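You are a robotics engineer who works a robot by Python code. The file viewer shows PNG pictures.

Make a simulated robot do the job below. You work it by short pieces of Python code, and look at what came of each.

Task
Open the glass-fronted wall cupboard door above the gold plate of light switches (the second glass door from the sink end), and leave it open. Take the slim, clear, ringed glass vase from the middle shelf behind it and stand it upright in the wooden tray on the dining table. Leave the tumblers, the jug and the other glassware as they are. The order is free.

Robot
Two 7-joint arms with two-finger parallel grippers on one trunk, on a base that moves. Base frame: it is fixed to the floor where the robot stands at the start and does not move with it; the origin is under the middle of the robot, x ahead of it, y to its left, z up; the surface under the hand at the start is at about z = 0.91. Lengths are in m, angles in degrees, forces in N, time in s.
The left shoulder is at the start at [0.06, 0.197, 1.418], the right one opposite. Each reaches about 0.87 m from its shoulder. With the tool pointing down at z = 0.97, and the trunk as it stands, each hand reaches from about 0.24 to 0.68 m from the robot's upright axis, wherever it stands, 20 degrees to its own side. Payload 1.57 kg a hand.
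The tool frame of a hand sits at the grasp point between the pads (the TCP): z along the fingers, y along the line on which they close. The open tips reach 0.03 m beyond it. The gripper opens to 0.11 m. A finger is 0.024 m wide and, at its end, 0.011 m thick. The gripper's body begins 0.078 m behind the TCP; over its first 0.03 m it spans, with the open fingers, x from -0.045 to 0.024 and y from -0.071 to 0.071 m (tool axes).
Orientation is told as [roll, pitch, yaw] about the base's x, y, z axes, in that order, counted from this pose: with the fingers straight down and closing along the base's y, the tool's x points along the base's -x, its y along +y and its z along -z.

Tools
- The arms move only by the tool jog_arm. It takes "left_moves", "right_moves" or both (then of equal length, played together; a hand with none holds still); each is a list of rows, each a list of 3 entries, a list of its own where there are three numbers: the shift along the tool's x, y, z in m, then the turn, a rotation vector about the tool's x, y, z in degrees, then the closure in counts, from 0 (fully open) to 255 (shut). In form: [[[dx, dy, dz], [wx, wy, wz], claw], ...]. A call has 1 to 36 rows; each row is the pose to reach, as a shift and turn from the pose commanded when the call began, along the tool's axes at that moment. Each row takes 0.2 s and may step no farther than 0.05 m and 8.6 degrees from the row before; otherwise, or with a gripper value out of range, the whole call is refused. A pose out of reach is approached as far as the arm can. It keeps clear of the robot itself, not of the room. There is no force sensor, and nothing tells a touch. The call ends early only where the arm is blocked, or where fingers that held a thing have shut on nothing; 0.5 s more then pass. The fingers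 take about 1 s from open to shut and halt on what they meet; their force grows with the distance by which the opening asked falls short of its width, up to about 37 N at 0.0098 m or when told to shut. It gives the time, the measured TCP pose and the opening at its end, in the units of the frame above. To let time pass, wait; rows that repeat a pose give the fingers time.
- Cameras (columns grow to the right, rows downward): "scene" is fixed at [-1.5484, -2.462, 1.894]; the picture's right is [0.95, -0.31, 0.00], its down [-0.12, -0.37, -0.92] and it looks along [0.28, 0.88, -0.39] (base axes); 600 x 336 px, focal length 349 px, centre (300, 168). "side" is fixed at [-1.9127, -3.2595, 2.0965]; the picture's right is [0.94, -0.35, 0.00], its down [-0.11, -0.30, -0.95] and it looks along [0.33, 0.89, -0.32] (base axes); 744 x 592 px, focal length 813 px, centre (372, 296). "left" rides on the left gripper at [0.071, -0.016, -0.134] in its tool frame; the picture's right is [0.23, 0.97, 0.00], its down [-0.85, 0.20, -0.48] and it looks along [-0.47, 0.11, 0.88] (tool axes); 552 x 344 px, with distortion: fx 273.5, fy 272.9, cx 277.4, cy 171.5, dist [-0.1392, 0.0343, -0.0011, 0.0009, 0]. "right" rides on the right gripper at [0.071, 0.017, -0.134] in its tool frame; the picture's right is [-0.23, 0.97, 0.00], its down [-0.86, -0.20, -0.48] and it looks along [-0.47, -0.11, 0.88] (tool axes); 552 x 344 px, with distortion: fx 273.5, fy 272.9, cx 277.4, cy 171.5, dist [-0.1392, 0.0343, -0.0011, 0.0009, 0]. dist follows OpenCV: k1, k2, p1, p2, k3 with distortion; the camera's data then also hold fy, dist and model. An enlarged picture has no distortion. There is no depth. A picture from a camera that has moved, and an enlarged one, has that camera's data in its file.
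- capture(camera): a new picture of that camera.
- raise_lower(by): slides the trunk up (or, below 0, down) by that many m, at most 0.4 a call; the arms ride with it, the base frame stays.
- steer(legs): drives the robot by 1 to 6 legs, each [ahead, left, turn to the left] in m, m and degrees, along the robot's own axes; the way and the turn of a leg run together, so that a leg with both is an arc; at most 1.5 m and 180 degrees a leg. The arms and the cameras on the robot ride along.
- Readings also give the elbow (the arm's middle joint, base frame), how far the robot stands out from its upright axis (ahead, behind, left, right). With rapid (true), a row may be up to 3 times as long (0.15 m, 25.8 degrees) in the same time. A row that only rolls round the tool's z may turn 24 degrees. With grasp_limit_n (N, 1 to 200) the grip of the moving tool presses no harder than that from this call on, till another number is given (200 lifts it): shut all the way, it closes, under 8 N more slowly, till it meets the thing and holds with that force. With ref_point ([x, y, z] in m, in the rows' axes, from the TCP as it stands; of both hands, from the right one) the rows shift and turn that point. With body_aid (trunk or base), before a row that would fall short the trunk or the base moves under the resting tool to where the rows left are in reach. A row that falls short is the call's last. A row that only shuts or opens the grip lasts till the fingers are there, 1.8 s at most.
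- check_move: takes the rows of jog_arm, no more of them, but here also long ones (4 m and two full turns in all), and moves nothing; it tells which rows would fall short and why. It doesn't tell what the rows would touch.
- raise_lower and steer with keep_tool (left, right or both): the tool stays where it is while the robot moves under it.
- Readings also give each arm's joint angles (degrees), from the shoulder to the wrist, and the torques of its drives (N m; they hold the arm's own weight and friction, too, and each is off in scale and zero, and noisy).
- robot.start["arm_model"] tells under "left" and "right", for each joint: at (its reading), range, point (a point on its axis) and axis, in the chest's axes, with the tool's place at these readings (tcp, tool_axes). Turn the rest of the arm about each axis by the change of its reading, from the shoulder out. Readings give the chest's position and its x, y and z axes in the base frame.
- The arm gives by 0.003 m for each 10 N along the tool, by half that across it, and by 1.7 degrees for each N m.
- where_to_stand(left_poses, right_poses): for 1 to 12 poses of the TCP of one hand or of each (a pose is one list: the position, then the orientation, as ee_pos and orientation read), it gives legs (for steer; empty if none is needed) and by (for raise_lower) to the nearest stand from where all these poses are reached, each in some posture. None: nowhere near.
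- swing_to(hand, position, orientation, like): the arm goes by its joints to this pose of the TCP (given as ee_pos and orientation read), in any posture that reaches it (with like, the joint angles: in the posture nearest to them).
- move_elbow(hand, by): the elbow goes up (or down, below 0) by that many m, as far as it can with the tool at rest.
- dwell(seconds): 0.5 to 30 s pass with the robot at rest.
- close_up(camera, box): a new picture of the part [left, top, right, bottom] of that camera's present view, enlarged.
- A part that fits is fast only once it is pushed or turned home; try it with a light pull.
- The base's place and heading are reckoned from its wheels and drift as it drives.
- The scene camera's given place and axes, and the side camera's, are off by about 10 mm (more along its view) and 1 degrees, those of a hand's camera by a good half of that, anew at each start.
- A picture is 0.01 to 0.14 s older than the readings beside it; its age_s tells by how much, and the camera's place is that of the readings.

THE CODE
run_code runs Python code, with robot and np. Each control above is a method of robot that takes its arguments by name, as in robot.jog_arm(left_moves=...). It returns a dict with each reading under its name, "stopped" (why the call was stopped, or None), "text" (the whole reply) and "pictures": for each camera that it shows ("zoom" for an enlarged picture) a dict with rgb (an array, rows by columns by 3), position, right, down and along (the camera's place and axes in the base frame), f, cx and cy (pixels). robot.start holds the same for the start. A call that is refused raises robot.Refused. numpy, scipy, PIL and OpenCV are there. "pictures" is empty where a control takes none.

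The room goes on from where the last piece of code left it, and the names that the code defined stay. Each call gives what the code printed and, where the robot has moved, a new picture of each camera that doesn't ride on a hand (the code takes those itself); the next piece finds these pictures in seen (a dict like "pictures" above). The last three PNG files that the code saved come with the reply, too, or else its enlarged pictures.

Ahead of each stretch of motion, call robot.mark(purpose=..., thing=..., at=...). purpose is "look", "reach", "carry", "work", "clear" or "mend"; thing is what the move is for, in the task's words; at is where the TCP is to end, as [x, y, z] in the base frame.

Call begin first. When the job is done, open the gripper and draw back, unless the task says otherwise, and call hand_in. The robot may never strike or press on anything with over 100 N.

Request:
begin()

```text
The code runs in /workdir/runs/start0.
clock: 0.0
left_ee_pos: [0.4495, 0.0157, 0.9977]
left_orientation: [0.0, 0.1, 0.0]
left_gripper_width: 0.11
left_joint angles: [-25.4, 63.5, -0.4, 97.7, 1.0, 18.8, 24.3]
left_joint torques: [0.72, -15.83, 0.93, -2.02, 0.07, 0.1, -0.07]
left_elbow: [0.3254, 0.0709, 1.5239]
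right_ee_pos: [0.3567, -0.2749, 0.9983]
right_orientation: [0.1, 0.0, 0.0]
right_gripper_width: 0.1098
right_joint angles: [14.6, 57.6, -0.1, 124.8, -2.6, -2.5, -12.0]
right_joint torques: [0.34, -16.5, 0.1, -0.27, 0.05, 0.08, -0.03]
right_elbow: [0.3314, -0.2665, 1.5553]
trunk travel left (down, up): [-0.913, 0.077]
robot x, y, heading: [0.0002, -0.001, 0.4]
stands out: [0.503, 0.328, 0.303, 0.346]
chest position: [0.003, -0.0014, 1.4168]
chest axes: [[1.0, 0.0, -0.0025], [0.0, 1.0, 0.0012], [0.0025, -0.0012, 1.0]]
at 0 s; pictures: scene, side
```

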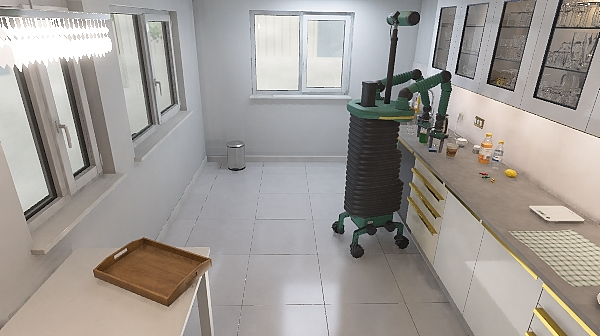

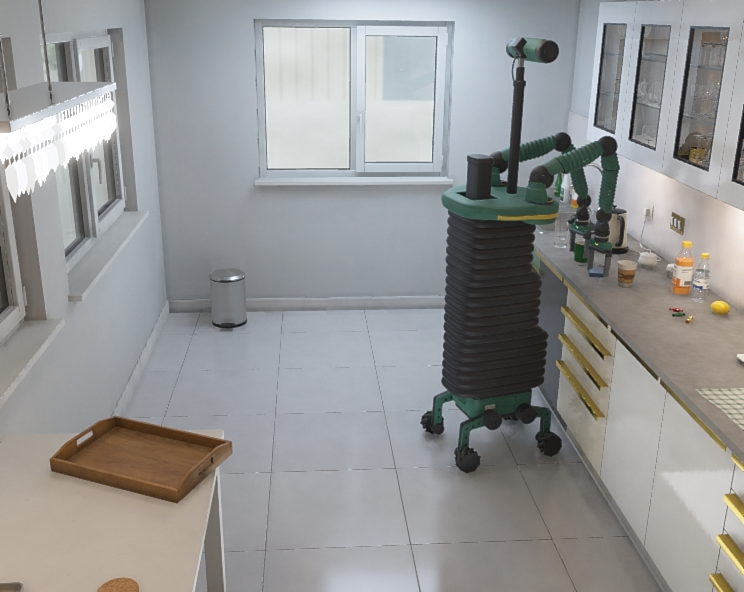

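```python
from PIL import Image
import json
print(robot.start.keys())
print(json.dumps(robot.start["arm_model"], default=lambda o: np.asarray(o).tolist()))
def save(p,name):
    Image.fromarray(np.asarray(p['rgb']).astype(np.uint8)).save(name)
def zoom(cam,box,name):
    r=robot.close_up(camera=cam,box=box)
    p=r['pictures']['zoom']; save(p,name); return p
z1=zoom('scene',[420,0,600,170],'z1.png')
z2=zoom('side',[580,0,744,260],'z2.png')
print({k:v for k,v in z1.items() if k!='rgb'}, z1['rgb'].shape)
print({k:v for k,v in z2.items() if k!='rgb'}, z2['rgb'].shape)
```

```text
dict_keys(['stopped', 'text', 'clock', 'left_ee_pos', 'left_orientation', 'left_gripper_width', 'left_joint angles', 'left_joint torques', 'left_elbow', 'right_ee_pos', 'right_orientation', 'right_gripper_width', 'right_joint angles', 'right_joint torques', 'right_elbow', 'trunk travel left (down, up)', 'robot x, y, heading', 'stands out', 'chest position', 'chest axes', 'pictures', 'arm_model'])
{"left": {"at": [-25.36, 63.47, -0.38, 97.66, 0.99, 18.8, 24.25], "range": [[-129.0, 129.0], [-18.0, 155.0], [-147.0, 147.0], [2.0, 147.0], [-164.0, 164.0], [-115.0, 115.0], [-172.0, 172.0]], "point": [[0.0567, 0.1988, -0.0991], [0.0564, 0.1989, 0.0009], [0.1317, 0.1633, 0.0427], [0.3217, 0.0735, 0.1087], [0.3815, 0.0459, 0.0267], [0.4441, 0.0178, -0.1722], [0.4444, 0.0176, -0.2422]], "axis": [[-0.0025, 0.0012, 1.0], [0.4283, 0.9037, 0.0], [-0.8074, 0.3826, -0.4492], [0.4256, 0.9049, 0.0059], [-0.2975, 0.1337, 0.9453], [0.4107, 0.9117, 0.0003], [-0.0039, 0.0015, 1.0]], "slides": [false, false, false, false, false, false, false], "tcp": [0.445, 0.0174, -0.4152], "tool_axes": [[-1.0, 0.0, -0.0039], [0.0, 1.0, -0.0015], [0.0039, -0.0015, -1.0]]}, "right": {"at": [14.56, 57.65, -0.07, 124.79, -2.6, -2.52, -11.99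], "range": [[-129.0, 129.0], [-18.0, 155.0], [-147.0, 147.0], [2.0, 147.0], [-164.0, 164.0], [-115.0, 115.0], [-172.0, 172.0]], "point": [[0.0567, -0.1956, -0.0987], [0.0564, -0.1955, 0.0013], [0.1325, -0.2152, 0.0514], [0.3284, -0.2661, 0.1384], [0.3589, -0.2742, 0.038], [0.3507, -0.2724, -0.1722], [0.351, -0.2724, -0.2422]], "axis": [[0.0025, -0.0012, -1.0], [0.2514, 0.9679, -0.0005], [0.8163, -0.2117, 0.5375], [0.252, 0.9677, -0.0016], [-0.0388, 0.0085, -0.9992], [0.2079, 0.9782, 0.0002], [0.0042, -0.0007, -1.0]], "slides": [false, false, false, false, false, false, false], "tcp": [0.3517, -0.2726, -0.4152], "tool_axes": [[-1.0, 0.0001, -0.0042], [0.0001, 1.0, -0.0007], [0.0042, -0.0007, -1.0]]}}
{'position': array([-1.5484, -2.462 ,  1.894 ]), 'right': array([ 0.9512, -0.3086,  0.    ]), 'down': array([-0.1194, -0.3681, -0.9221]), 'along': array([ 0.2846,  0.8771, -0.387 ]), 'f': 690.7, 'cx': 7.1, 'cy': 332.0, 'age_s': 0.023} (336, 600, 3)
{'position': array([-1.9127, -3.2595,  2.0965]), 'right': array([ 0.9363, -0.3511,  0.    ]), 'down': array([-0.1126, -0.3003, -0.9472]), 'along': array([ 0.3326,  0.8869, -0.3207]), 'f': 1851.7, 'cx': -103.0, 'cy': 674.0, 'age_s': 0.048} (592, 744, 3)
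at 0 s; pictures: z1.png, z2.png
```

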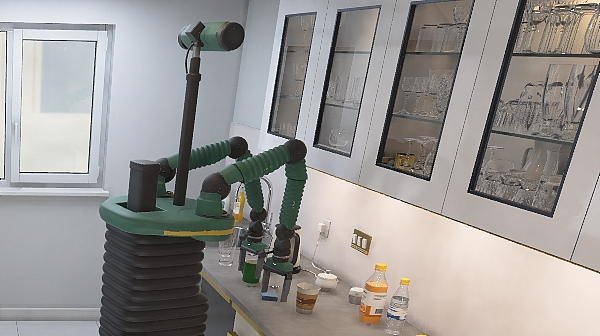

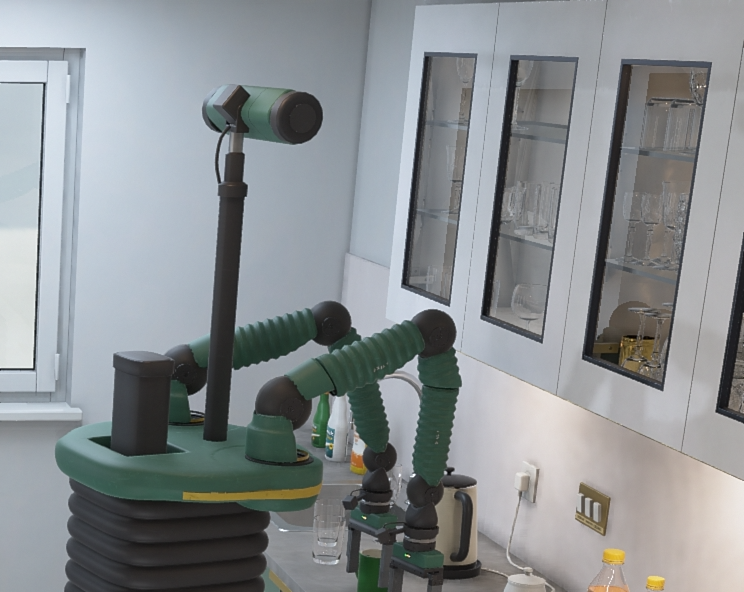

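```python
z3=zoom('side',[620,10,690,180],'z3.png')
z4=zoom('scene',[445,0,505,100],'z4.png')
pl=robot.capture(camera='left')['pictures']['left']
pr=robot.capture(camera='right')['pictures']['right']
Image.fromarray(np.vstack([pl['rgb'],pr['rgb']]).astype(np.uint8)).save('h.png')
for p in (z3,z4,pl,pr): print({k:v for k,v in p.items() if k!='rgb'})
```

```text
{'position': array([-1.9127, -3.2595,  2.0965]), 'right': array([ 0.9363, -0.3511,  0.    ]), 'down': array([-0.1126, -0.3003, -0.9472]), 'along': array([ 0.3326,  0.8869, -0.3207]), 'f': 2832.0, 'cx': -551.4, 'cy': 996.0, 'age_s': 0.048}
{'position': array([-1.5484, -2.462 ,  1.894 ]), 'right': array([ 0.9512, -0.3086,  0.    ]), 'down': array([-0.1194, -0.3681, -0.9221]), 'along': array([ 0.2846,  0.8771, -0.387 ]), 'f': 1174.1, 'cx': -288.0, 'cy': 564.5, 'age_s': 0.023}
{'position': array([ 0.3799, -0.0017,  1.1318]), 'right': array([-0.2275,  0.9737,  0.0017]), 'down': array([0.8554, 0.1991, 0.4781]), 'along': array([ 0.4652,  0.1102, -0.8783]), 'f': 273.5, 'cx': 277.4, 'cy': 171.5, 'fy': 272.9, 'dist': array([-0.1392,  0.0343, -0.0011,  0.0009,  0.    ]), 'model': 'radial', 'age_s': 0.056}
{'position': array([ 0.2856, -0.2589,  1.1342]), 'right': array([0.2262, 0.9741, 0.0028]), 'down': array([ 0.8558, -0.2001,  0.477 ]), 'along': array([ 0.4652, -0.1055, -0.8789]), 'f': 273.5, 'cx': 277.4, 'cy': 171.5, 'fy': 272.9, 'dist': array([-0.1392,  0.0343, -0.0011,  0.0009,  0.    ]), 'model': 'radial', 'age_s': 0.035}
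at 0 s; pictures: z3.png, z4.png, h.png
```

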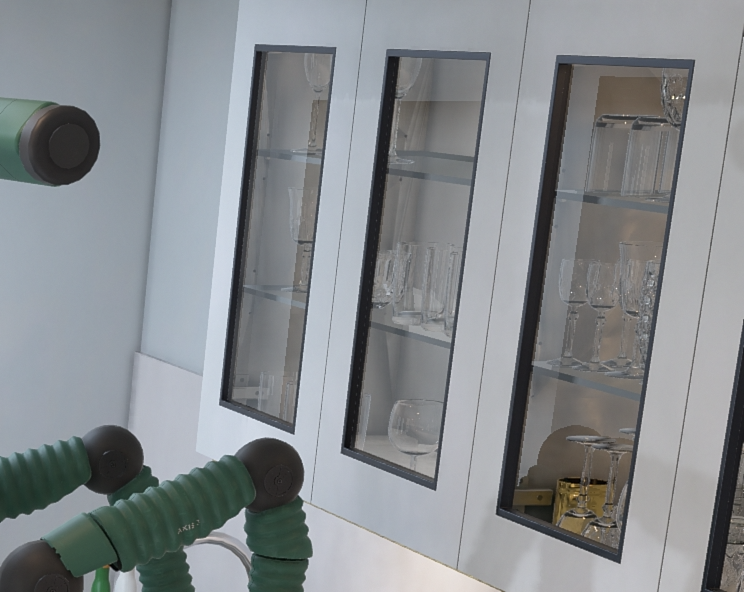

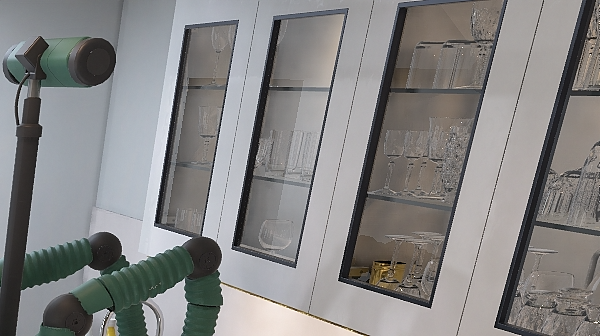

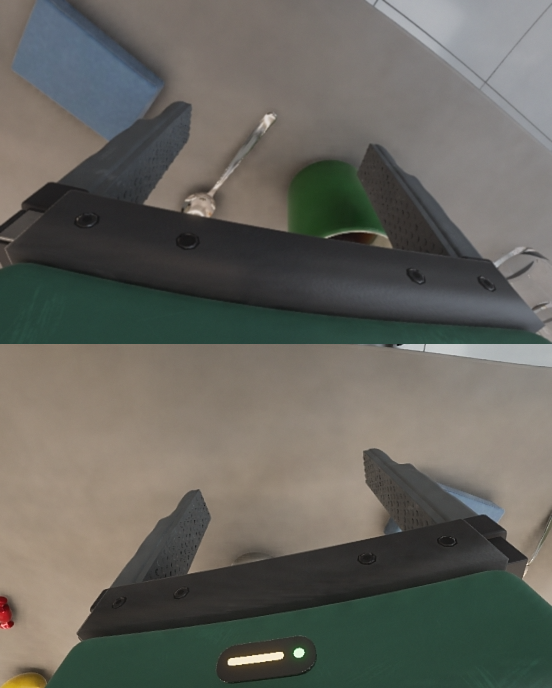

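```python
import cv2
from scipy.spatial.transform import Rotation as Rot
def ray(p,u,v):
    fx=p['f']; fy=p.get('fy',fx)
    if 'dist' in p and p['dist'] is not None:
        K=np.array([[fx,0,p['cx']],[0,fy,p['cy']],[0,0,1.]])
        x,y=cv2.undistortPoints(np.array([[[u,v]]],float),K,np.array(p['dist'],float))[0,0]
    else:
        x,y=(u-p['cx'])/fx,(v-p['cy'])/fy
    d=np.array(p['along'])+x*np.array(p['right'])+y*np.array(p['down'])
    return np.array(p['position'],float), d/np.linalg.norm(d)
def hit(p,u,v,ax,val):
    o,d=ray(p,u,v); return o+d*(val-o[ax])/d[ax]
def proj(p,X):
    d=np.array(X,float)-np.array(p['position'])
    x=d@p['right']/(d@p['along']); y=d@p['down']/(d@p['along'])
    if 'dist' in p and p['dist'] is not None:
        k1,k2,p1,p2,k3=p['dist']; r2=x*x+y*y; s=1+k1*r2+k2*r2*r2+k3*r2**3
        x,y=x*s+2*p1*x*y+p2*(r2+2*x*x), y*s+p1*(r2+2*y*y)+2*p2*x*y
    return np.array([p['cx']+p['f']*x,p['cy']+p.get('fy',p['f'])*y])
def tri(obs):
    A=np.zeros((3,3));b=np.zeros(3)
    for p,u,v in obs:
        o,d=ray(p,u,v);M=np.eye(3)-np.outer(d,d);A+=M;b+=M@o
    X=np.linalg.solve(A,b)
    return X,[np.round(proj(p,X)-[u,v],1) for p,u,v in obs]
np.set_printoptions(precision=4,suppress=True)
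S=robot.start['pictures']['scene'];D=robot.start['pictures']['side']
print('counter edge',hit(pl,375,8,2,0.91),hit(pl,550,140,2,0.91),hit(pr,420,6,2,.91))
print('r elbow',proj(z1,robot.start['right_elbow']),proj(z2,robot.start['right_elbow']),proj(z3,robot.start['right_elbow']),proj(z4,robot.start['right_elbow']))
print('l elbow',proj(z1,robot.start['left_elbow']),proj(z2,robot.start['left_elbow']),proj(z3,robot.start['left_elbow']),proj(z4,robot.start['left_elbow']))
print('win BL',tri([(z3,341,452),(z4,232,249)]))
print('win BR',tri([(z3,436,490),(z4,296,268)]))
z5=zoom('side',[600,130,700,240],'z5.png')
z6=zoom('scene',[435,60,505,140],'z6.png')
z7=zoom('side',[540,170,700,300],'z7.png')
```

```text
counter edge [0.3483 0.0646 0.91  ] [0.4028 0.2788 0.91  ] [ 0.2909 -0.1498  0.91  ]
r elbow [303.0579 140.0407] [441.1006 343.0462] [280.7505 489.8375] [215.0898 238.1942]
l elbow [245.5952 137.8057] [338.8359 335.4246] [124.3462 478.181 ] [117.4107 234.3949]
win BL (array([0.7725, 0.1835, 1.4894]), [array([ 0.2, 23.4]), array([  0.6, -13. ])])
win BR (array([ 0.6318, -0.1983,  1.4982]), [array([-0.7, 23.7]), array([  1.2, -13.6])])
at 0 s; pictures: z5.png, z6.png, z7.png
```

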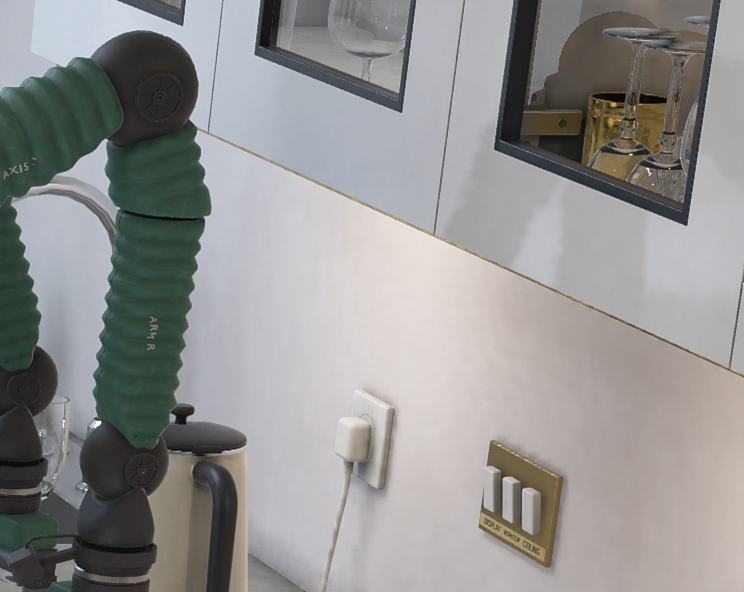

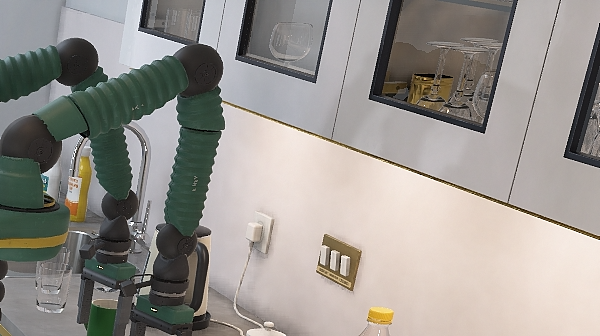

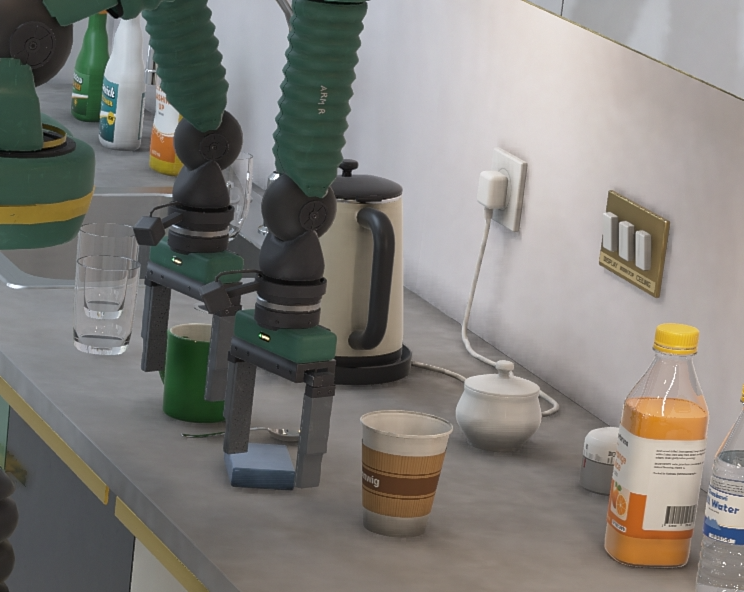

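```python
def big(p,name,s=2,box=None,pts=()):
    im=np.asarray(p['rgb']).astype(np.uint8)
    x0,y0=0,0
    if box: x0,y0,x1,y1=box; im=im[y0:y1,x0:x1]
    im=cv2.resize(im,None,fx=s,fy=s,interpolation=cv2.INTER_CUBIC)
    for X in pts:
        u,v=proj(p,X); cv2.drawMarker(im,(int((u-x0+.5)*s),int((v-y0+.5)*s)),(255,0,0),cv2.MARKER_CROSS,10,1)
    Image.fromarray(im).save(name)
big(S,'a.png',2.5);big(D,'b.png',2)
z8=zoom('side',[625,150,675,190],'z8.png')
```

```text
at 0 s; pictures: a.png, b.png, z8.png
```

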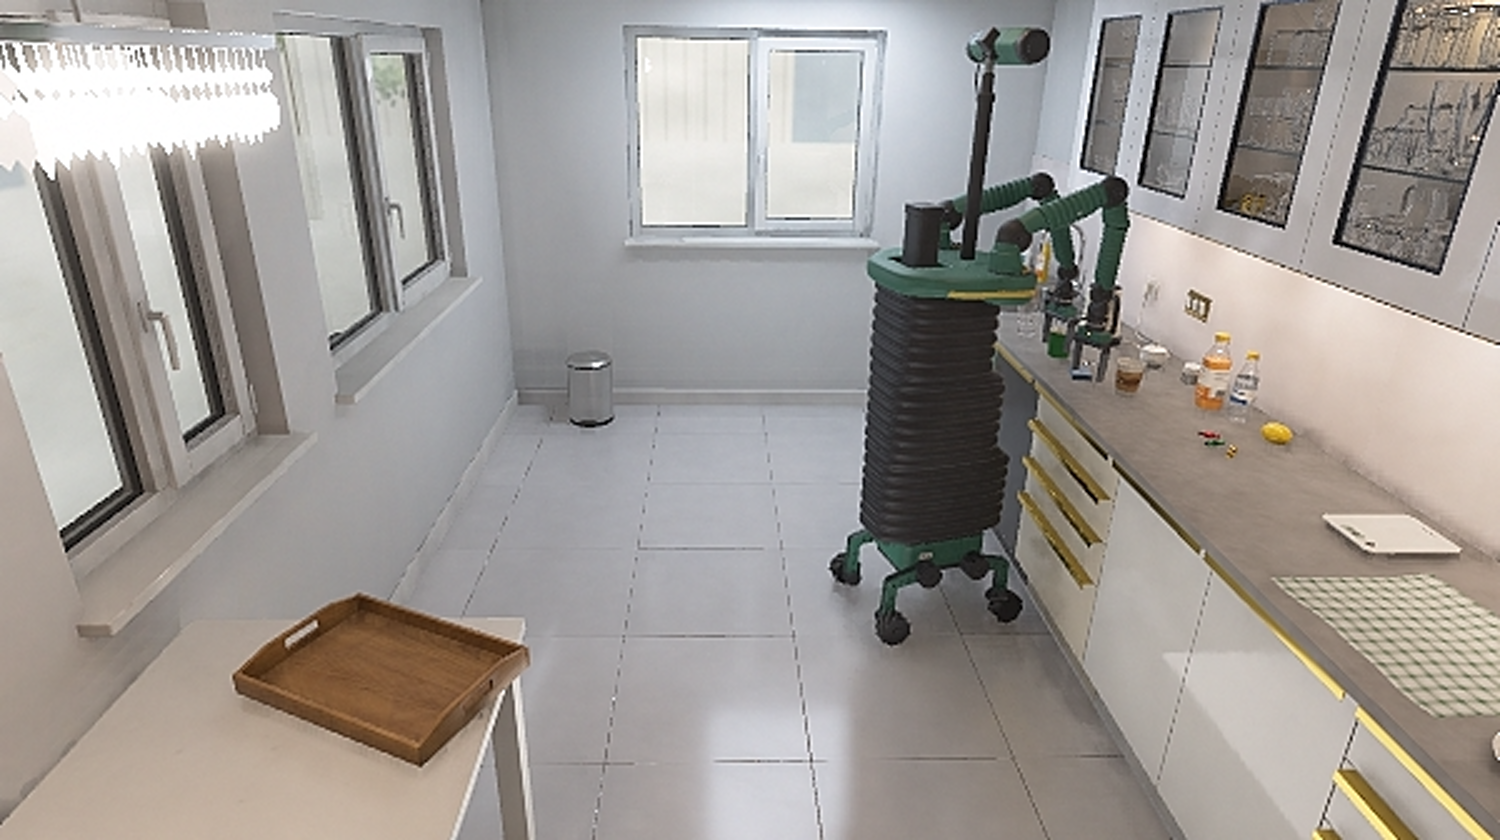

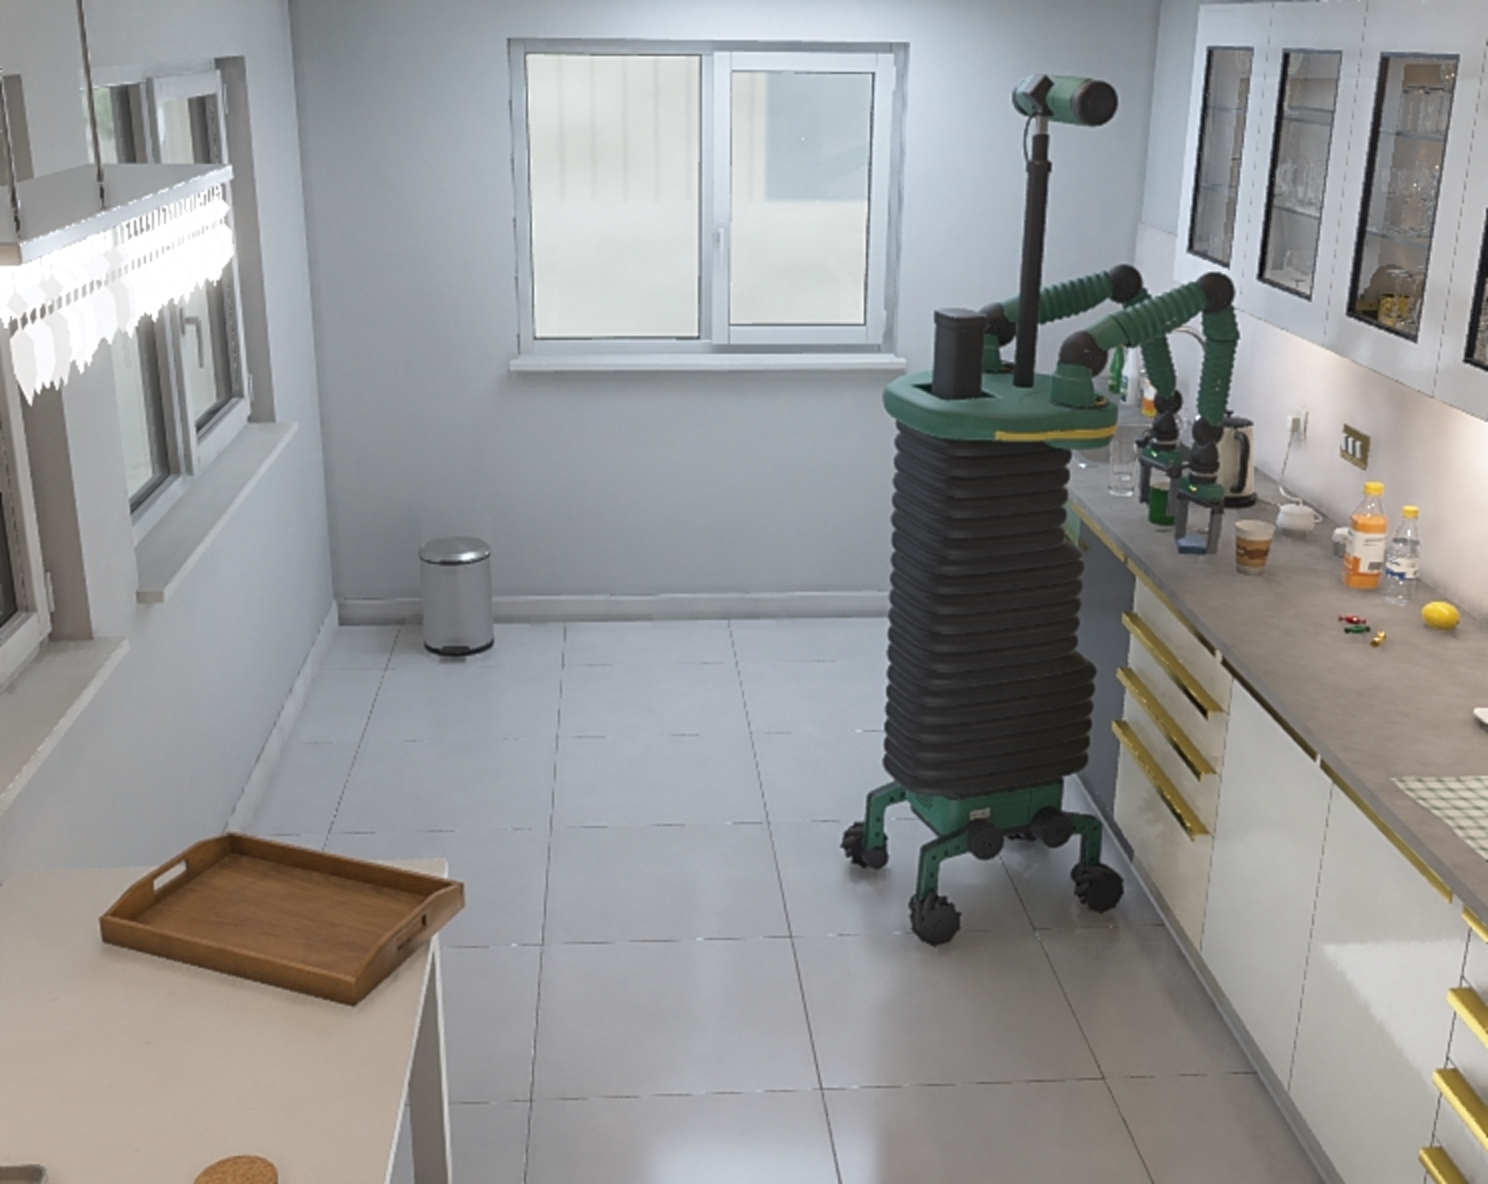

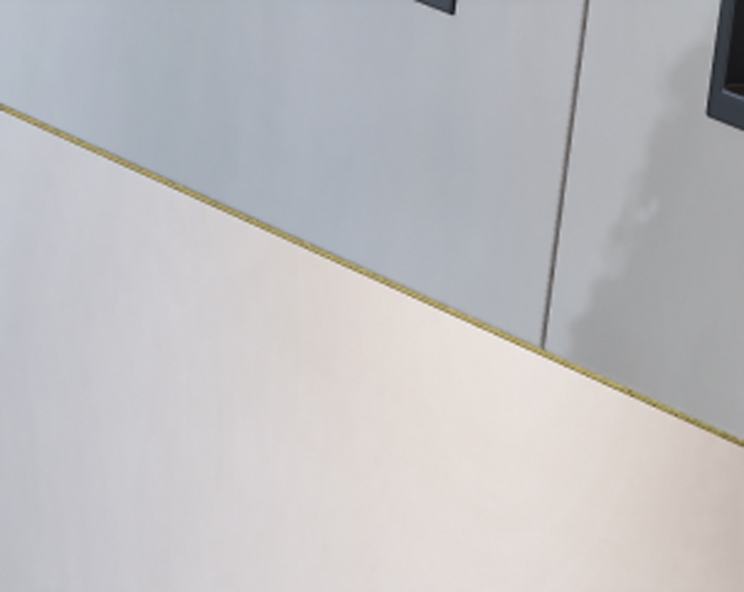

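```python
from scipy.optimize import least_squares
def nrm(p,u,v): return np.array([(u-p['cx'])/p['f'],(v-p['cy'])/p['f']])
def sB(u,v): return nrm(S,u/2.5,v/2.5)
def dB(u,v): return nrm(D,u/2,v/2)
for uv in [(790,937),(541,943),(821,1088),(527,1098),(1103,1078),(768,823)]: print('D',uv,hit(D,uv[0]/2,uv[1]/2,2,0))
for uv in [(811,761),(606,764),(795,636),(624,637),(783,548),(638,547),(1014,758)]: print('S',uv,hit(S,uv[0]/2.5,uv[1]/2.5,2,0))
za=zoom('scene',[410,105,470,165],'za.png')
zb=zoom('side',[555,215,645,295],'zb.png')
```

```text
D (790, 937) [-0.5654  0.0094  0.    ]
D (541, 943) [-1.1483  0.1978  0.    ]
D (821, 1088) [-0.7344 -0.5811  0.    ]
D (527, 1098) [-1.3244 -0.3965  0.    ]
D (1103, 1078) [-0.1569 -0.7602  0.    ]
D (768, 823) [-0.3909  0.6049  0.    ]
S (811, 761) [-0.7765 -0.6571  0.    ]
S (606, 764) [-1.3445 -0.485   0.    ]
S (795, 636) [-0.612  -0.0902  0.    ]
S (624, 637) [-1.1865  0.0902  0.    ]
S (783, 548) [-0.4491  0.4817  0.    ]
S (638, 547) [-1.0203  0.6754  0.    ]
S (1014, 758) [-0.2093 -0.8288  0.    ]
at 0 s; pictures: za.png, zb.png
```

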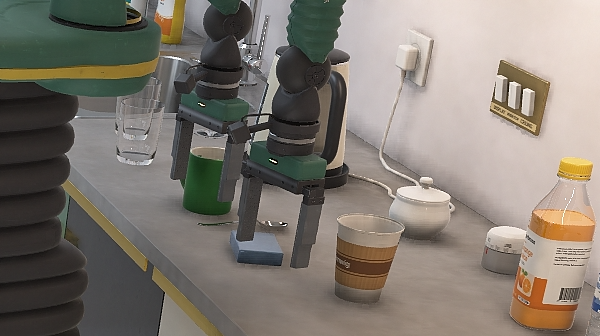

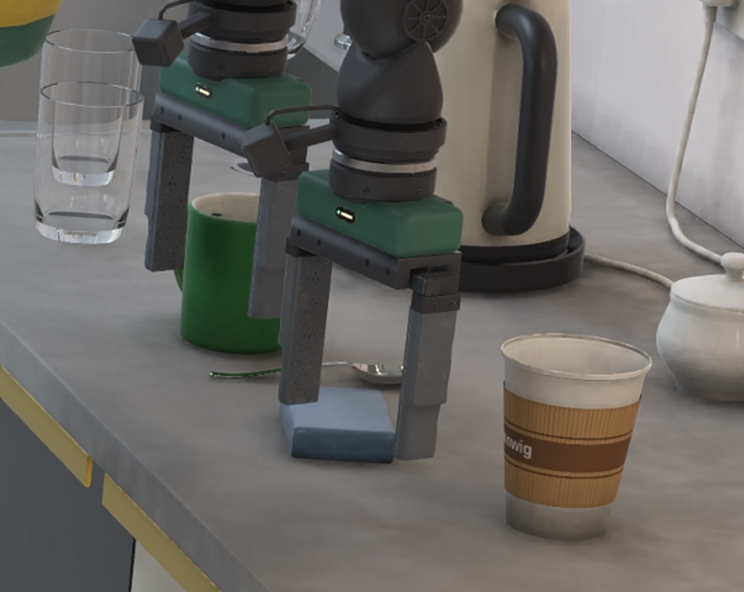

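```python
def camR(p): return np.array([p['right'],p['down'],p['along']],float).T
def orth(R):
    u,s,vt=np.linalg.svd(R);return u@vt
st=robot.start
L0=np.array(st['left_ee_pos']);R0=np.array(st['right_ee_pos'])
known=[('D',nrm(z3,268,473),st['right_elbow']),('D',nrm(z3,113,459),st['left_elbow']),
('S',nrm(z4,203,256),st['right_elbow']),('S',nrm(z4,103,250),st['left_elbow']),
('D',nrm(zb,416,458),R0+[0,-.066,-.03]),('D',nrm(zb,301,403),R0+[0,.055,-.03]),('D',nrm(zb,167,270),L0+[0,.055,-.03]),
('S',nrm(za,300,267),R0+[0,-.066,-.03]),('S',nrm(za,245,241),R0+[0,.055,-.03]),('S',nrm(za,179,179),L0+[0,.055,-.03])]
tiles=[('D',dB(790,937),0,0),('D',dB(541,943),-1,0),('D',dB(821,1088),0,-1),('D',dB(527,1098),-1,-1),('D',dB(1103,1078),1,-1),('D',dB(768,823),0,1),('D',dB(1035,929),1,0),('D',dB(552,828),-1,1),
('S',sB(811,761),0,-1),('S',sB(606,764),-1,-1),('S',sB(795,636),0,0),('S',sB(624,637),-1,0),('S',sB(783,548),0,1),('S',sB(638,547),-1,1),('S',sB(1014,758),1,-1)]
# door-plane points: (cam, obs, Vname, Zname)
doorp=[('D',nrm(z3,341,452),'w2l','wb'),('S',nrm(z4,232,249),'w2l','wb'),('D',nrm(z3,436,490),'w2r','wb'),('S',nrm(z4,296,268),'w2r','wb'),
('D',nrm(z3,386,49),'w2l','wt'),('S',nrm(z4,273,16),'w2l','wt'),('D',nrm(z3,491,52),'w2r','wt'),('S',nrm(z4,348,8),'w2r','wt'),
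('D',nrm(z3,219,404),'w1l','wb'),('S',nrm(z4,154,226),'w1l','wb'),('D',nrm(z3,254,44),'w1l','wt'),('S',nrm(z4,185,25),'w1l','wt'),
('D',nrm(z3,336,47),'w1r','wt'),('S',nrm(z4,239,20),'w1r','wt'),
('D',nrm(z3,496,513),'w3l','wb'),('S',nrm(z4,338,280),'w3l','wb'),('D',nrm(z3,620,563),'w3r','wb'),('S',nrm(z4,431,307),'w3r','wb'),
('D',nrm(z3,556,55),'w3l','wt'),('D',nrm(z3,695,59),'w3r','wt'),('S',nrm(z4,398,2),'w3l','wt'),
('D',nrm(z5,209,132),'g12','db'),('D',nrm(z5,434,235),'g23','db'),('S',nrm(z6,332,139),'g23','db'),('D',nrm(z5,729,368),'g34','db'),('S',nrm(z6,508,203),'g34','db'),
('D',nrm(z2,499,3),'g12','dt'),('D',nrm(z2,416,6),'g01','dt'),('S',nrm(z1,570,261),'g45','db')]
names=['w1l','w1r','w2l','w2r','w3l','w3r','g01','g12','g23','g34','g45','wb','wt','db','dt']
init=[.8,.5,.3,0,-.2,-.5,.9,.4,-.1,-.6,-1.1,1.5,2.0,1.4,2.1]
def unpack(x):
    cams={'S':(Rot.from_rotvec(x[0:3]).as_matrix()@orth(camR(S)),np.array(S['position'])+x[3:6]),
          'D':(Rot.from_rotvec(x[6:9]).as_matrix()@orth(camR(D)),np.array(D['position'])+x[9:12])}
    return cams,Rot.from_euler('z',x[12]).as_matrix(),dict(zip(names,x[17:]))
def res(x):
    cams,Rm,n=unpack(x); r=[]
    def e(c,o,X,s):
        d=cams[c][0].T@(np.array(X)-cams[c][1]); return (d[:2]/d[2]-o)/s
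    for c,o,X in known: r+=list(e(c,o,X,0.001))
    for c,o,i,j in tiles: r+=list(e(c,o,Rm@[x[13]+i*x[15],x[14]+j*x[15],0],0.0015 if c=='S' else .001))
    for c,o,a,b in doorp: r+=list(e(c,o,Rm@[x[16],n[a],n[b]],0.0008 if c=='S' else .0004))
    r+=list(x[0:3]/.015)+list(x[3:6]/.012)+list(x[6:9]/.015)+list(x[9:12]/.012)
    return np.array(r)
x0=np.r_[np.zeros(12),-.29,-.55,-.2,.6,.68,init]
sol=least_squares(res,x0);x=sol.x
cov=np.linalg.inv(sol.jac.T@sol.jac);sd=np.sqrt(np.diag(cov))
print(sol.cost,len(sol.fun));print(np.degrees(x[0:3]),x[3:6],np.degrees(x[6:9]),x[9:12]);print('yaw',np.degrees(x[12]),np.degrees(sd[12]),x[13:17],sd[13:17])
cams,Rm,n=unpack(x);print({k:round(v,3) for k,v in n.items()},sd[17:])
fixx=x.copy()
def fix(p,c):
    q=dict(p);k=0 if c=='S' else 6;R=Rot.from_rotvec(fixx[k:k+3]).as_matrix()@orth(camR(p))
    q['right'],q['down'],q['along']=R.T;q['position']=np.array(p['position'])+fixx[k+3:k+6];return q
def toroom(p):
    q=dict(p)
    for k in('position','right','down','along'): q[k]=Rm.T@np.array(p[k])
    return q
Sr=toroom(fix(S,'S'));Dr=toroom(fix(D,'D'))
for a,b in [((360,594),(229,833)),((234,677),(101,918)),((420,745),(354,982)),((527,648),(463,884)),((524,619),(446,859)),((420,767),(354,1005))]:
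    print('tray',tri([(Sr,a[0]/2.5,a[1]/2.5),(Dr,b[0]/2,b[1]/2)]))
print('switch',tri([(toroom(fix(za,'S')),501,60),(toroom(fix(z7,'D')),611,190)]))
print('kettle',tri([(toroom(fix(z6,'S')),380,311),(toroom(fix(z7,'D')),677,329)]))
```

```text
29.4614161067906 120
[ 0.0425 -1.1261 -0.5173] [-0.0065 -0.0028  0.0012] [-0.6605 -0.5251 -0.1662] [ 0.0045 -0.0022 -0.0075]
yaw -16.41625684855108 0.1666775317544374 [-0.5085 -0.2212  0.6029  0.6229] [0.0029 0.0051 0.0014 0.0107]
{'w1l': np.float64(0.678), 'w1r': np.float64(0.351), 'w2l': np.float64(0.171), 'w2r': np.float64(-0.156), 'w3l': np.float64(-0.335), 'w3r': np.float64(-0.661), 'g01': np.float64(0.764), 'g12': np.float64(0.259), 'g23': np.float64(-0.249), 'g34': np.float64(-0.752), 'g45': np.float64(-1.255), 'wb': np.float64(1.532), 'wt': np.float64(2.06), 'db': np.float64(1.447), 'dt': np.float64(2.159)} [0.0281 0.0256 0.0241 0.0217 0.0204 0.0182 0.029  0.0249 0.0211 0.0176
 0.0138 0.0033 0.0021 0.0038 0.0027]
tray (array([-1.5822, -1.1228,  0.78  ]), [array([0.1, 0.1]), array([-0.1, -0.2])])
tray (array([-1.7078, -1.4177,  0.7915]), [array([-0., -0.]), array([0., 0.])])
tray (array([-1.3048, -1.5903,  0.7771]), [array([0.5, 0.5]), array([-0.8, -0.7])])
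tray (array([-1.1694, -1.3361,  0.7902]), [array([0.4, 0.3]), array([-0.6, -0.4])])
tray (array([-1.2124, -1.1752,  0.748 ]), [array([0.1, 0.1]), array([-0.1, -0.1])])
tray (array([-1.3011, -1.616 ,  0.7538]), [array([0.2, 0.2]), array([-0.3, -0.3])])
switch (array([0.9389, 0.2698, 1.1523]), [array([ 0.1, -0.6]), array([-0.1,  0.9])])
kettle (array([ 0.7836, -0.2458,  1.1335]), [array([ 0.2, -0.7]), array([-0.3,  1.4])])
at 0 s; pictures: none, as the robot has not moved
```

```python
zc=zoom('side',[625,60,680,150],'zc.png')
zd=zoom('scene',[452,28,490,80],'zd.png')
big(zd,'zd.png',2.5,box=(150,0,450,336))
ze=zoom('side',[590,10,680,110],'ze.png')
```

```text
at 0 s; pictures: zc.png, zd.png, ze.png
```

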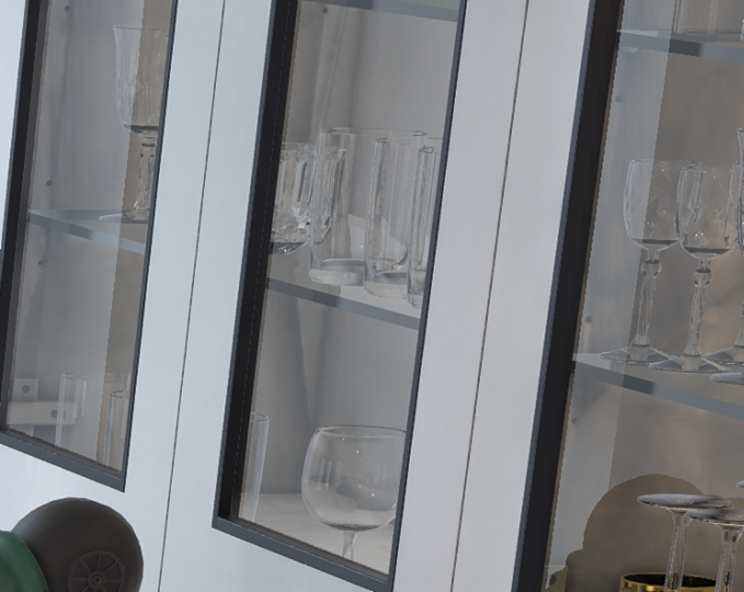

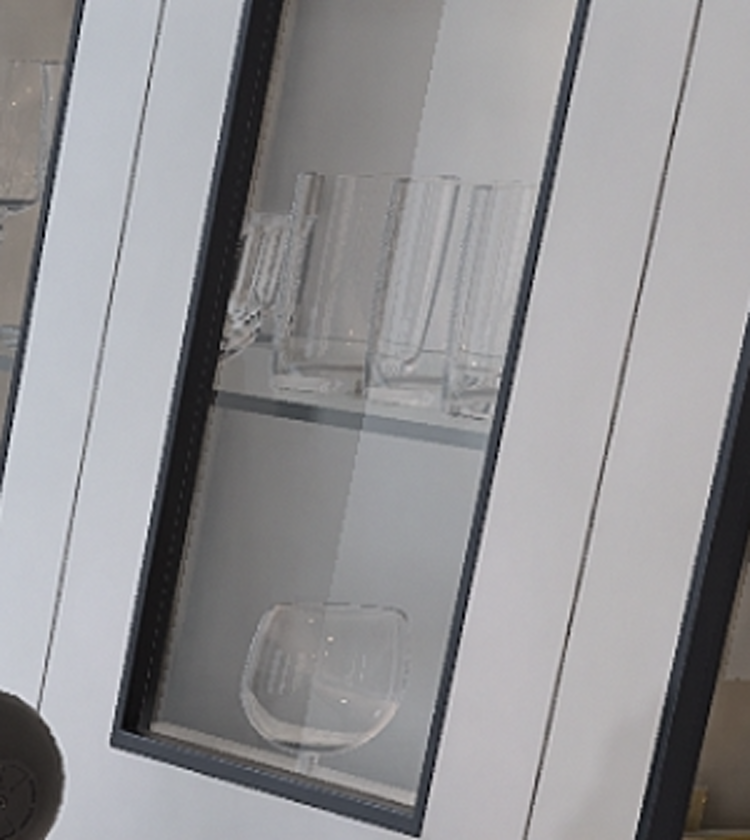

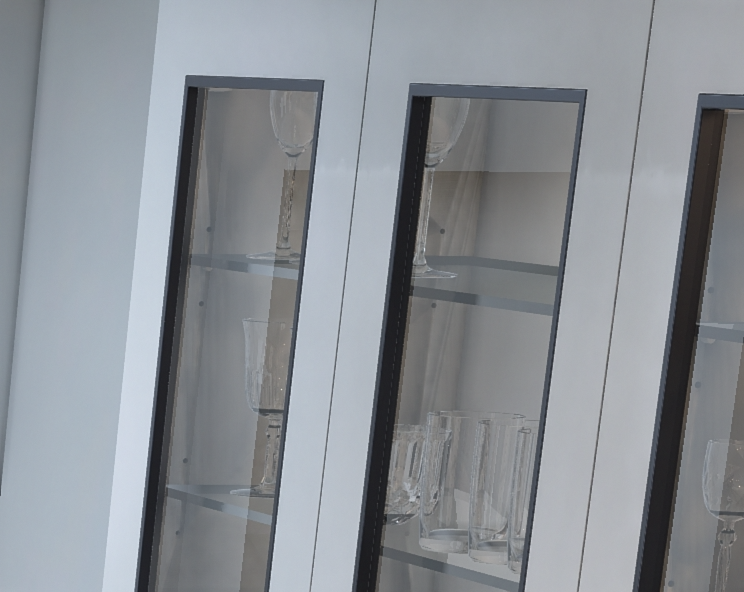

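```python
z7r=toroom(fix(z7,'D'))
for nme,uv in dict(mug=(200,405),cup=(397,522),glass=(103,345),sugar=(498,440),kettle=(350,365),bottle=(650,555),sponge=(262,475),edge=(130,478)).items(): print(nme,hit(z7r,*uv,2,.91))
Df=fix(D,'D')
for uv in [(935,918),(1099,887),(865,845)]: print('wheel',hit(Df,uv[0]/2,uv[1]/2,2,.06))
z2f=fix(z2,'D')
print('head',hit(z2f,298,118,0,0.03),hit(z2f,215,108,0,0.03),hit(z2f,232,190,1,0), 'plate front',hit(z2f,322,470,1,-.2),hit(z2f,280,510,1,-.28),hit(z2f,56,450,1,0))
print('bellows front',hit(Df,1095/2,670/2,1,-.1),hit(Df,1072/2,470/2,1,-.1))
zcr=toroom(fix(zc,'D'))
print('shelf',hit(zcr,270,279,0,.66),hit(zcr,418,320,0,.66),hit(zcr,455,12,0,.66))
print('plinth',hit(Dr,1180/2,950/2,2,0),hit(Dr,1290/2,1120/2,2,0))
AM=st['arm_model']
def fk(q,hand='left',full=False):
    m=AM[hand];R=np.eye(3);t=np.zeros(3);pts=[]
    for i in range(7):
        p=np.array(m['point'][i]);a=np.array(m['axis'][i]);a=a/np.linalg.norm(a)
        pts.append(R@p+t)
        Ri=cv2.Rodrigues(a*np.radians(q[i]-m['at'][i]))[0]
        t=t+R@(p-Ri@p);R=R@Ri
    P=R@np.array(m['tcp'])+t;T=R@orth(np.array(m['tool_axes']).T)
    return (P,T,np.array(pts)) if full else (P,T)
def ik(P,T,q0,hand='left',w=0.002,margin=3):
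    rg=np.array(AM[hand]['range'],float);lo,hi=rg[:,0]+margin,rg[:,1]-margin
    q0=np.clip(np.array(q0,float),lo+.01,hi-.01)
    def f(q):
        p,R=fk(q,hand)
        return np.r_[(p-P)*10,Rot.from_matrix(R@T.T).as_rotvec()*2,np.radians(q-q0)*w]
    s=least_squares(f,q0,bounds=(lo,hi),x_scale=57,max_nfev=60)
    return s.x,np.linalg.norm(s.fun[:6])
T0=np.diag([-1.,1,-1])
def ori2T(o): return Rot.from_euler('xyz',o,degrees=True).as_matrix()@T0
def T2ori(T): return Rot.from_matrix(T@T0.T).as_euler('xyz',degrees=True)
def Rz(a): return Rot.from_euler('z',a,degrees=True).as_matrix()
def Ry(a): return Rot.from_euler('y',a,degrees=True).as_matrix()
def Rx(a): return Rot.from_euler('x',a,degrees=True).as_matrix()
print(fk([0,0,0,0,0,0,0],full=True))
```

```text
mug [0.4876 0.2576 0.91  ]
cup [ 0.5563 -0.1654  0.91  ]
glass [0.4514 0.5103 0.91  ]
sugar [0.7758 0.1131 0.91  ]
kettle [0.7193 0.4151 0.91  ]
bottle [ 0.7734 -0.2784  0.91  ]
sponge [ 0.4701 -0.0033  0.91  ]
edge [ 0.325  -0.0087  0.91  ]
wheel [-0.2284 -0.1993  0.06  ]
wheel [ 0.2305 -0.2019  0.06  ]
wheel [-0.2322  0.1962  0.06  ]
head [ 0.03   -0.2165  1.9486] [0.03   0.0848 1.9542] [0.0309 0.     1.8039] plate front [ 0.1604 -0.2     1.2794] [ 0.0196 -0.28    1.228 ] [-0.3272  0.      1.3098]
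bellows front [ 0.2301 -0.1     0.6083] [ 0.118  -0.1     1.1246]
shelf [0.66   0.2068 1.7042] [ 0.66   -0.0574  1.7037] [ 0.66   -0.0546  1.9055]
plinth [ 0.4236 -0.3345  0.    ] [ 0.4358 -0.9826  0.    ]
(array([0.0542, 0.2   , 0.8639]), array([[ 1.    ,  0.    , -0.0026],
       [-0.    ,  1.    ,  0.0012],
       [ 0.0026, -0.0012,  1.    ]]), array([[ 0.0567,  0.1988, -0.0991],
       [ 0.0564,  0.1989,  0.0009],
       [ 0.0562,  0.1991,  0.0941],
       [ 0.0911,  0.1993,  0.3116],
       [ 0.0553,  0.1994,  0.4105],
       [ 0.0548,  0.1997,  0.6209],
       [ 0.0546,  0.1997,  0.6909]]))
at 0 s; pictures: none, as the robot has not moved
```

```python
HINGE=np.array([0.63,-0.249,0])
def doorpose(a,r=0.45,z=1.43,side=-1):
    P=HINGE+Rz(a)@[0,r,0]+[0,0,z]
    xa=np.array([0,side,0.]);za_=np.array([0,0,1.])
    return P,Rz(a)@np.array([xa,np.cross(za_,xa),za_]).T
def ikm(P,T,q0,hand='left',w=0.01,wl=0.03):
    rg=np.array(AM[hand]['range'],float);lo,hi=rg[:,0]+1,rg[:,1]-1
    q0=np.clip(np.array(q0,float),lo+.01,hi-.01)
    def f(q):
        p,R=fk(q,hand)
        m=np.minimum(q-lo,hi-q)
        return np.r_[(p-P)*10,Rot.from_matrix(R@T.T).as_rotvec()*2,np.radians(q-q0)*w,wl*np.maximum(0,20-m)/20]
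    s=least_squares(f,q0,bounds=(lo,hi),x_scale=57,max_nfev=80)
    return s.x,np.linalg.norm(s.fun[:6])
B=np.array([-0.05,0.223]);h=-60
for cz in (1.417,1.30,1.2):
    print('cz',cz);q=[80,90,-80,80,80,-100,-60]
    for a in range(0,100,15):
        P,T=doorpose(a);C=np.r_[B,cz]
        q,e=ikm(Rz(-h)@(P-C),Rz(-h)@T,q)
        print(a,np.round(q),round(e,3),Rz(h)@fk(q,full=True)[2][3]+C)
```

```text
cz 1.417
0 [   9.  100.  -61.  111.   94. -114. -171.] 1.758 [0.3657 0.0577 1.3485]
15 [   0.  102.  -54.  133.  108. -114. -171.] 1.801 [0.3269 0.0294 1.3346]
30 [  -2.  104.  -41.  146.  130. -114. -171.] 2.028 [0.3077 0.0233 1.316 ]
45 [  10.  100.  -17.  146.  163. -114. -171.] 2.472 [0.3496 0.049  1.3305]
60 [  16.  100.  -19.  146.  163. -114. -171.] 3.371 [0.3735 0.073  1.3297]
75 [  22.  101.  -23.  146.  163. -114. -171.] 4.571 [0.3961 0.1016 1.3296]
90 [  31.  100.  -33.  146.  163. -114. -171.] 5.844 [0.423  0.1452 1.3343]
cz 1.3
0 [  17.  154. -146.  127.   65.   -4. -171.] 1.278 [0.2828 0.1764 1.0349]
15 [ -14.  138. -101.  116.  -47.   64.  -78.] 0.0 [0.2433 0.0785 1.075 ]
30 [-45. 132. -81. 134. -53.  68. -96.] 0.001 [0.1252 0.0449 1.0893]
45 [ -71.  120.  -74.  139.  -59.   77. -126.] 0.001 [0.0048 0.0504 1.1376]
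60 [ -80.  101.  -73.  129.  -71.   96. -158.] 0.001 [-0.0586  0.0518  1.2315]
75 [ -73.   87.  -68.  116.  -88.  114. -171.] 0.56 [-0.0355  0.0224  1.3051]
90 [ -55.  152. -146.  122.  -97.   15. -171.] 1.308 [0.0978 0.11   1.0398]
cz 1.2
0 [  21.  141. -146.  125.   66.  -16. -171.] 1.023 [0.3317 0.1512 0.9775]
15 [   7.  153. -146.  141.   42.   -3. -171.] 0.805 [0.2656 0.153  0.9365]
30 [ -29.  137. -110.  138.  -64.   45.  -91.] 0.001 [0.188  0.0549 0.9807]
45 [ -59.  134. -104.  144.  -69.   48. -124.] 0.001 [0.0698 0.056  0.9914]
60 [ -80.  104.  -93.  133.  -82.   78. -158.] 0.001 [-0.0566  0.0506  1.1296]
75 [ -77.  107.  -99.  122.  -90.   76. -171.] 0.519 [-0.0447  0.044   1.1178]
90 [ -53.  137. -146.  117. -100.   21. -171.] 1.05 [0.0773 0.0512 0.9938]
at 0 s; pictures: none, as the robot has not moved
```

```python
rng=np.random.default_rng(0);RG=np.array(AM['left']['range'])
def marg(q): return np.min(np.minimum(q-RG[:,0],RG[:,1]-q))
for cz in (1.36,1.28,1.2):
  for side in (-1,1):
    out=[]
    for seed in ([85,95,90,80,90,90,0],[85,95,90,80,-90,-90,0],[85,95,90,80,90,90,140],[85,95,90,80,90,90,-140],[85,95,90,80,-90,-90,140],[85,95,90,80,-90,-90,-140]):
        q=seed;tr=[];ok=True
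        for a in range(0,100,15):
            P,T=doorpose(a,side=side);C=np.r_[B,cz]
            q,e=ikm(Rz(-h)@(P-C),Rz(-h)@T,q)
            if e>.02: ok=False;break
            tr.append((a,q,Rz(h)@fk(q,full=True)[2][3]+C))
        if ok: out.append((min(marg(t[1]) for t in tr),tr))
    print('cz',cz,'side',side,len(out))
    if out:
        m,tr=max(out,key=lambda o:o[0]);print(' margin',m)
        for a,q,el in tr: print('  ',a,np.round(q),el)
```

```text
cz 1.36 side -1 3
 margin 14.185714092568645
   0 [  95.  114.   87.   82. -114.  -96.   42.] [0.4015 0.4079 1.2317]
   15 [ 108.  117.   77.  110. -120.  -91.   10.] [0.3571 0.4539 1.2108]
   30 [ 108.  120.   68.  128. -127.  -87.  -25.] [0.3484 0.4469 1.1921]
   45 [  97.  134.   65.  133. -138.  -75.  -55.] [0.3403 0.3747 1.134 ]
   60 [  64.  134.   76.  123. -135.  -76.  -89.] [0.3679 0.2556 1.137 ]
   75 [  34.  133.   94.  102. -132.  -79. -108.] [0.3397 0.1408 1.1505]
   90 [   8.  123.  107.   69. -127.  -88. -115.] [0.2871 0.043  1.2   ]
cz 1.36 side 1 3
 margin 14.185296203672578
   0 [ 95. 114.  87.  82.  66.  96.  42.] [0.4015 0.4078 1.2317]
   15 [108. 117.  77. 110.  60.  91.  10.] [0.357  0.4538 1.2107]
   30 [108. 120.  68. 128.  53.  87. -25.] [0.3484 0.4469 1.1921]
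   45 [ 97. 134.  65. 133.  42.  75. -55.] [0.3402 0.3748 1.134 ]
   60 [ 65. 134.  76. 123.  45.  76. -89.] [0.3679 0.2558 1.137 ]
   75 [  34.  133.   94.  102.   48.   79. -108.] [0.3398 0.1411 1.1504]
   90 [   8.  123.  107.   69.   53.   88. -115.] [0.2873 0.0433 1.1999]
cz 1.28 side -1 3
 margin 6.637405334174787
   0 [  97.  106.   91.   88. -106.  -90.   38.] [0.4115 0.4228 1.1954]
   15 [ 107.  111.   86.  117. -111.  -84.    6.] [0.3719 0.4623 1.1667]
   30 [ 106.  119.   81.  135. -117.  -76.  -28.] [0.3631 0.4434 1.1271]
   45 [  89.  131.   80.  140. -124.  -65.  -63.] [0.3713 0.3533 1.0745]
   60 [  58.  134.   90.  130. -126.  -63.  -93.] [0.3723 0.2301 1.0649]
   75 [  30.  129.  103.  109. -126.  -68. -111.] [0.3463 0.1219 1.0902]
   90 [   8.  119.  113.   76. -125.  -78. -118.] [0.2976 0.0356 1.1415]
cz 1.28 side 1 3
 margin 6.637330125436932
   0 [ 96. 101.  86.  88.  79.  95.  37.] [0.4165 0.4255 1.2185]
   15 [107. 104.  82. 117.  74.  91.   4.] [0.3819 0.4676 1.2003]
   30 [104. 110.  78. 135.  67.  84. -32.] [0.3811 0.4505 1.166 ]
   45 [ 86. 121.  78. 140.  61.  73. -68.] [0.4012 0.3586 1.1147]
   60 [ 58. 128.  88. 130.  58.  68. -97.] [0.3923 0.2292 1.0878]
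   75 [  31.  125.  100.  109.   58.   72. -114.] [0.3597 0.1198 1.1069]
   90 [  10.  117.  108.   76.   59.   80. -119.] [0.3051 0.0343 1.1523]
cz 1.2 side -1 3
 margin 3.3838386720846074
   0 [ 97.  95.  92.  91. -95. -88.  36.] [0.4197 0.4305 1.1765]
   15 [106.  96.  91. 119. -95. -86.   2.] [0.3904 0.471  1.1663]
   30 [101.  98.  90. 138. -95. -84. -36.] [0.4042 0.4504 1.1554]
   45 [ 80. 101.  90. 144. -96. -81. -78.] [0.4494 0.3451 1.144 ]
   60 [  53.  101.   92.  133.  -97.  -81. -109.] [0.4488 0.2024 1.1406]
   75 [  32.  100.   95.  111.  -98.  -82. -124.] [0.4026 0.0965 1.1482]
   90 [  12.   98.   97.   79.  -99.  -85. -126.] [0.3319 0.0217 1.1642]
cz 1.2 side 1 3
 margin 3.385816117870661
   0 [97. 95. 92. 91. 85. 88. 36.] [0.4197 0.4304 1.1764]
   15 [106.  96.  91. 119.  85.  86.   2.] [0.3904 0.4709 1.1663]
   30 [101.  98.  90. 138.  85.  84. -36.] [0.4041 0.4505 1.1553]
   45 [ 80. 101.  90. 144.  84.  81. -78.] [0.4494 0.3453 1.144 ]
   60 [  53.  101.   92.  133.   83.   81. -109.] [0.4489 0.2027 1.1406]
   75 [  32.  100.   95.  111.   82.   82. -124.] [0.4028 0.0967 1.1481]
   90 [  12.   98.   97.   79.   81.   85. -126.] [0.3322 0.0219 1.1641]
at 0 s; pictures: none, as the robot has not moved
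```

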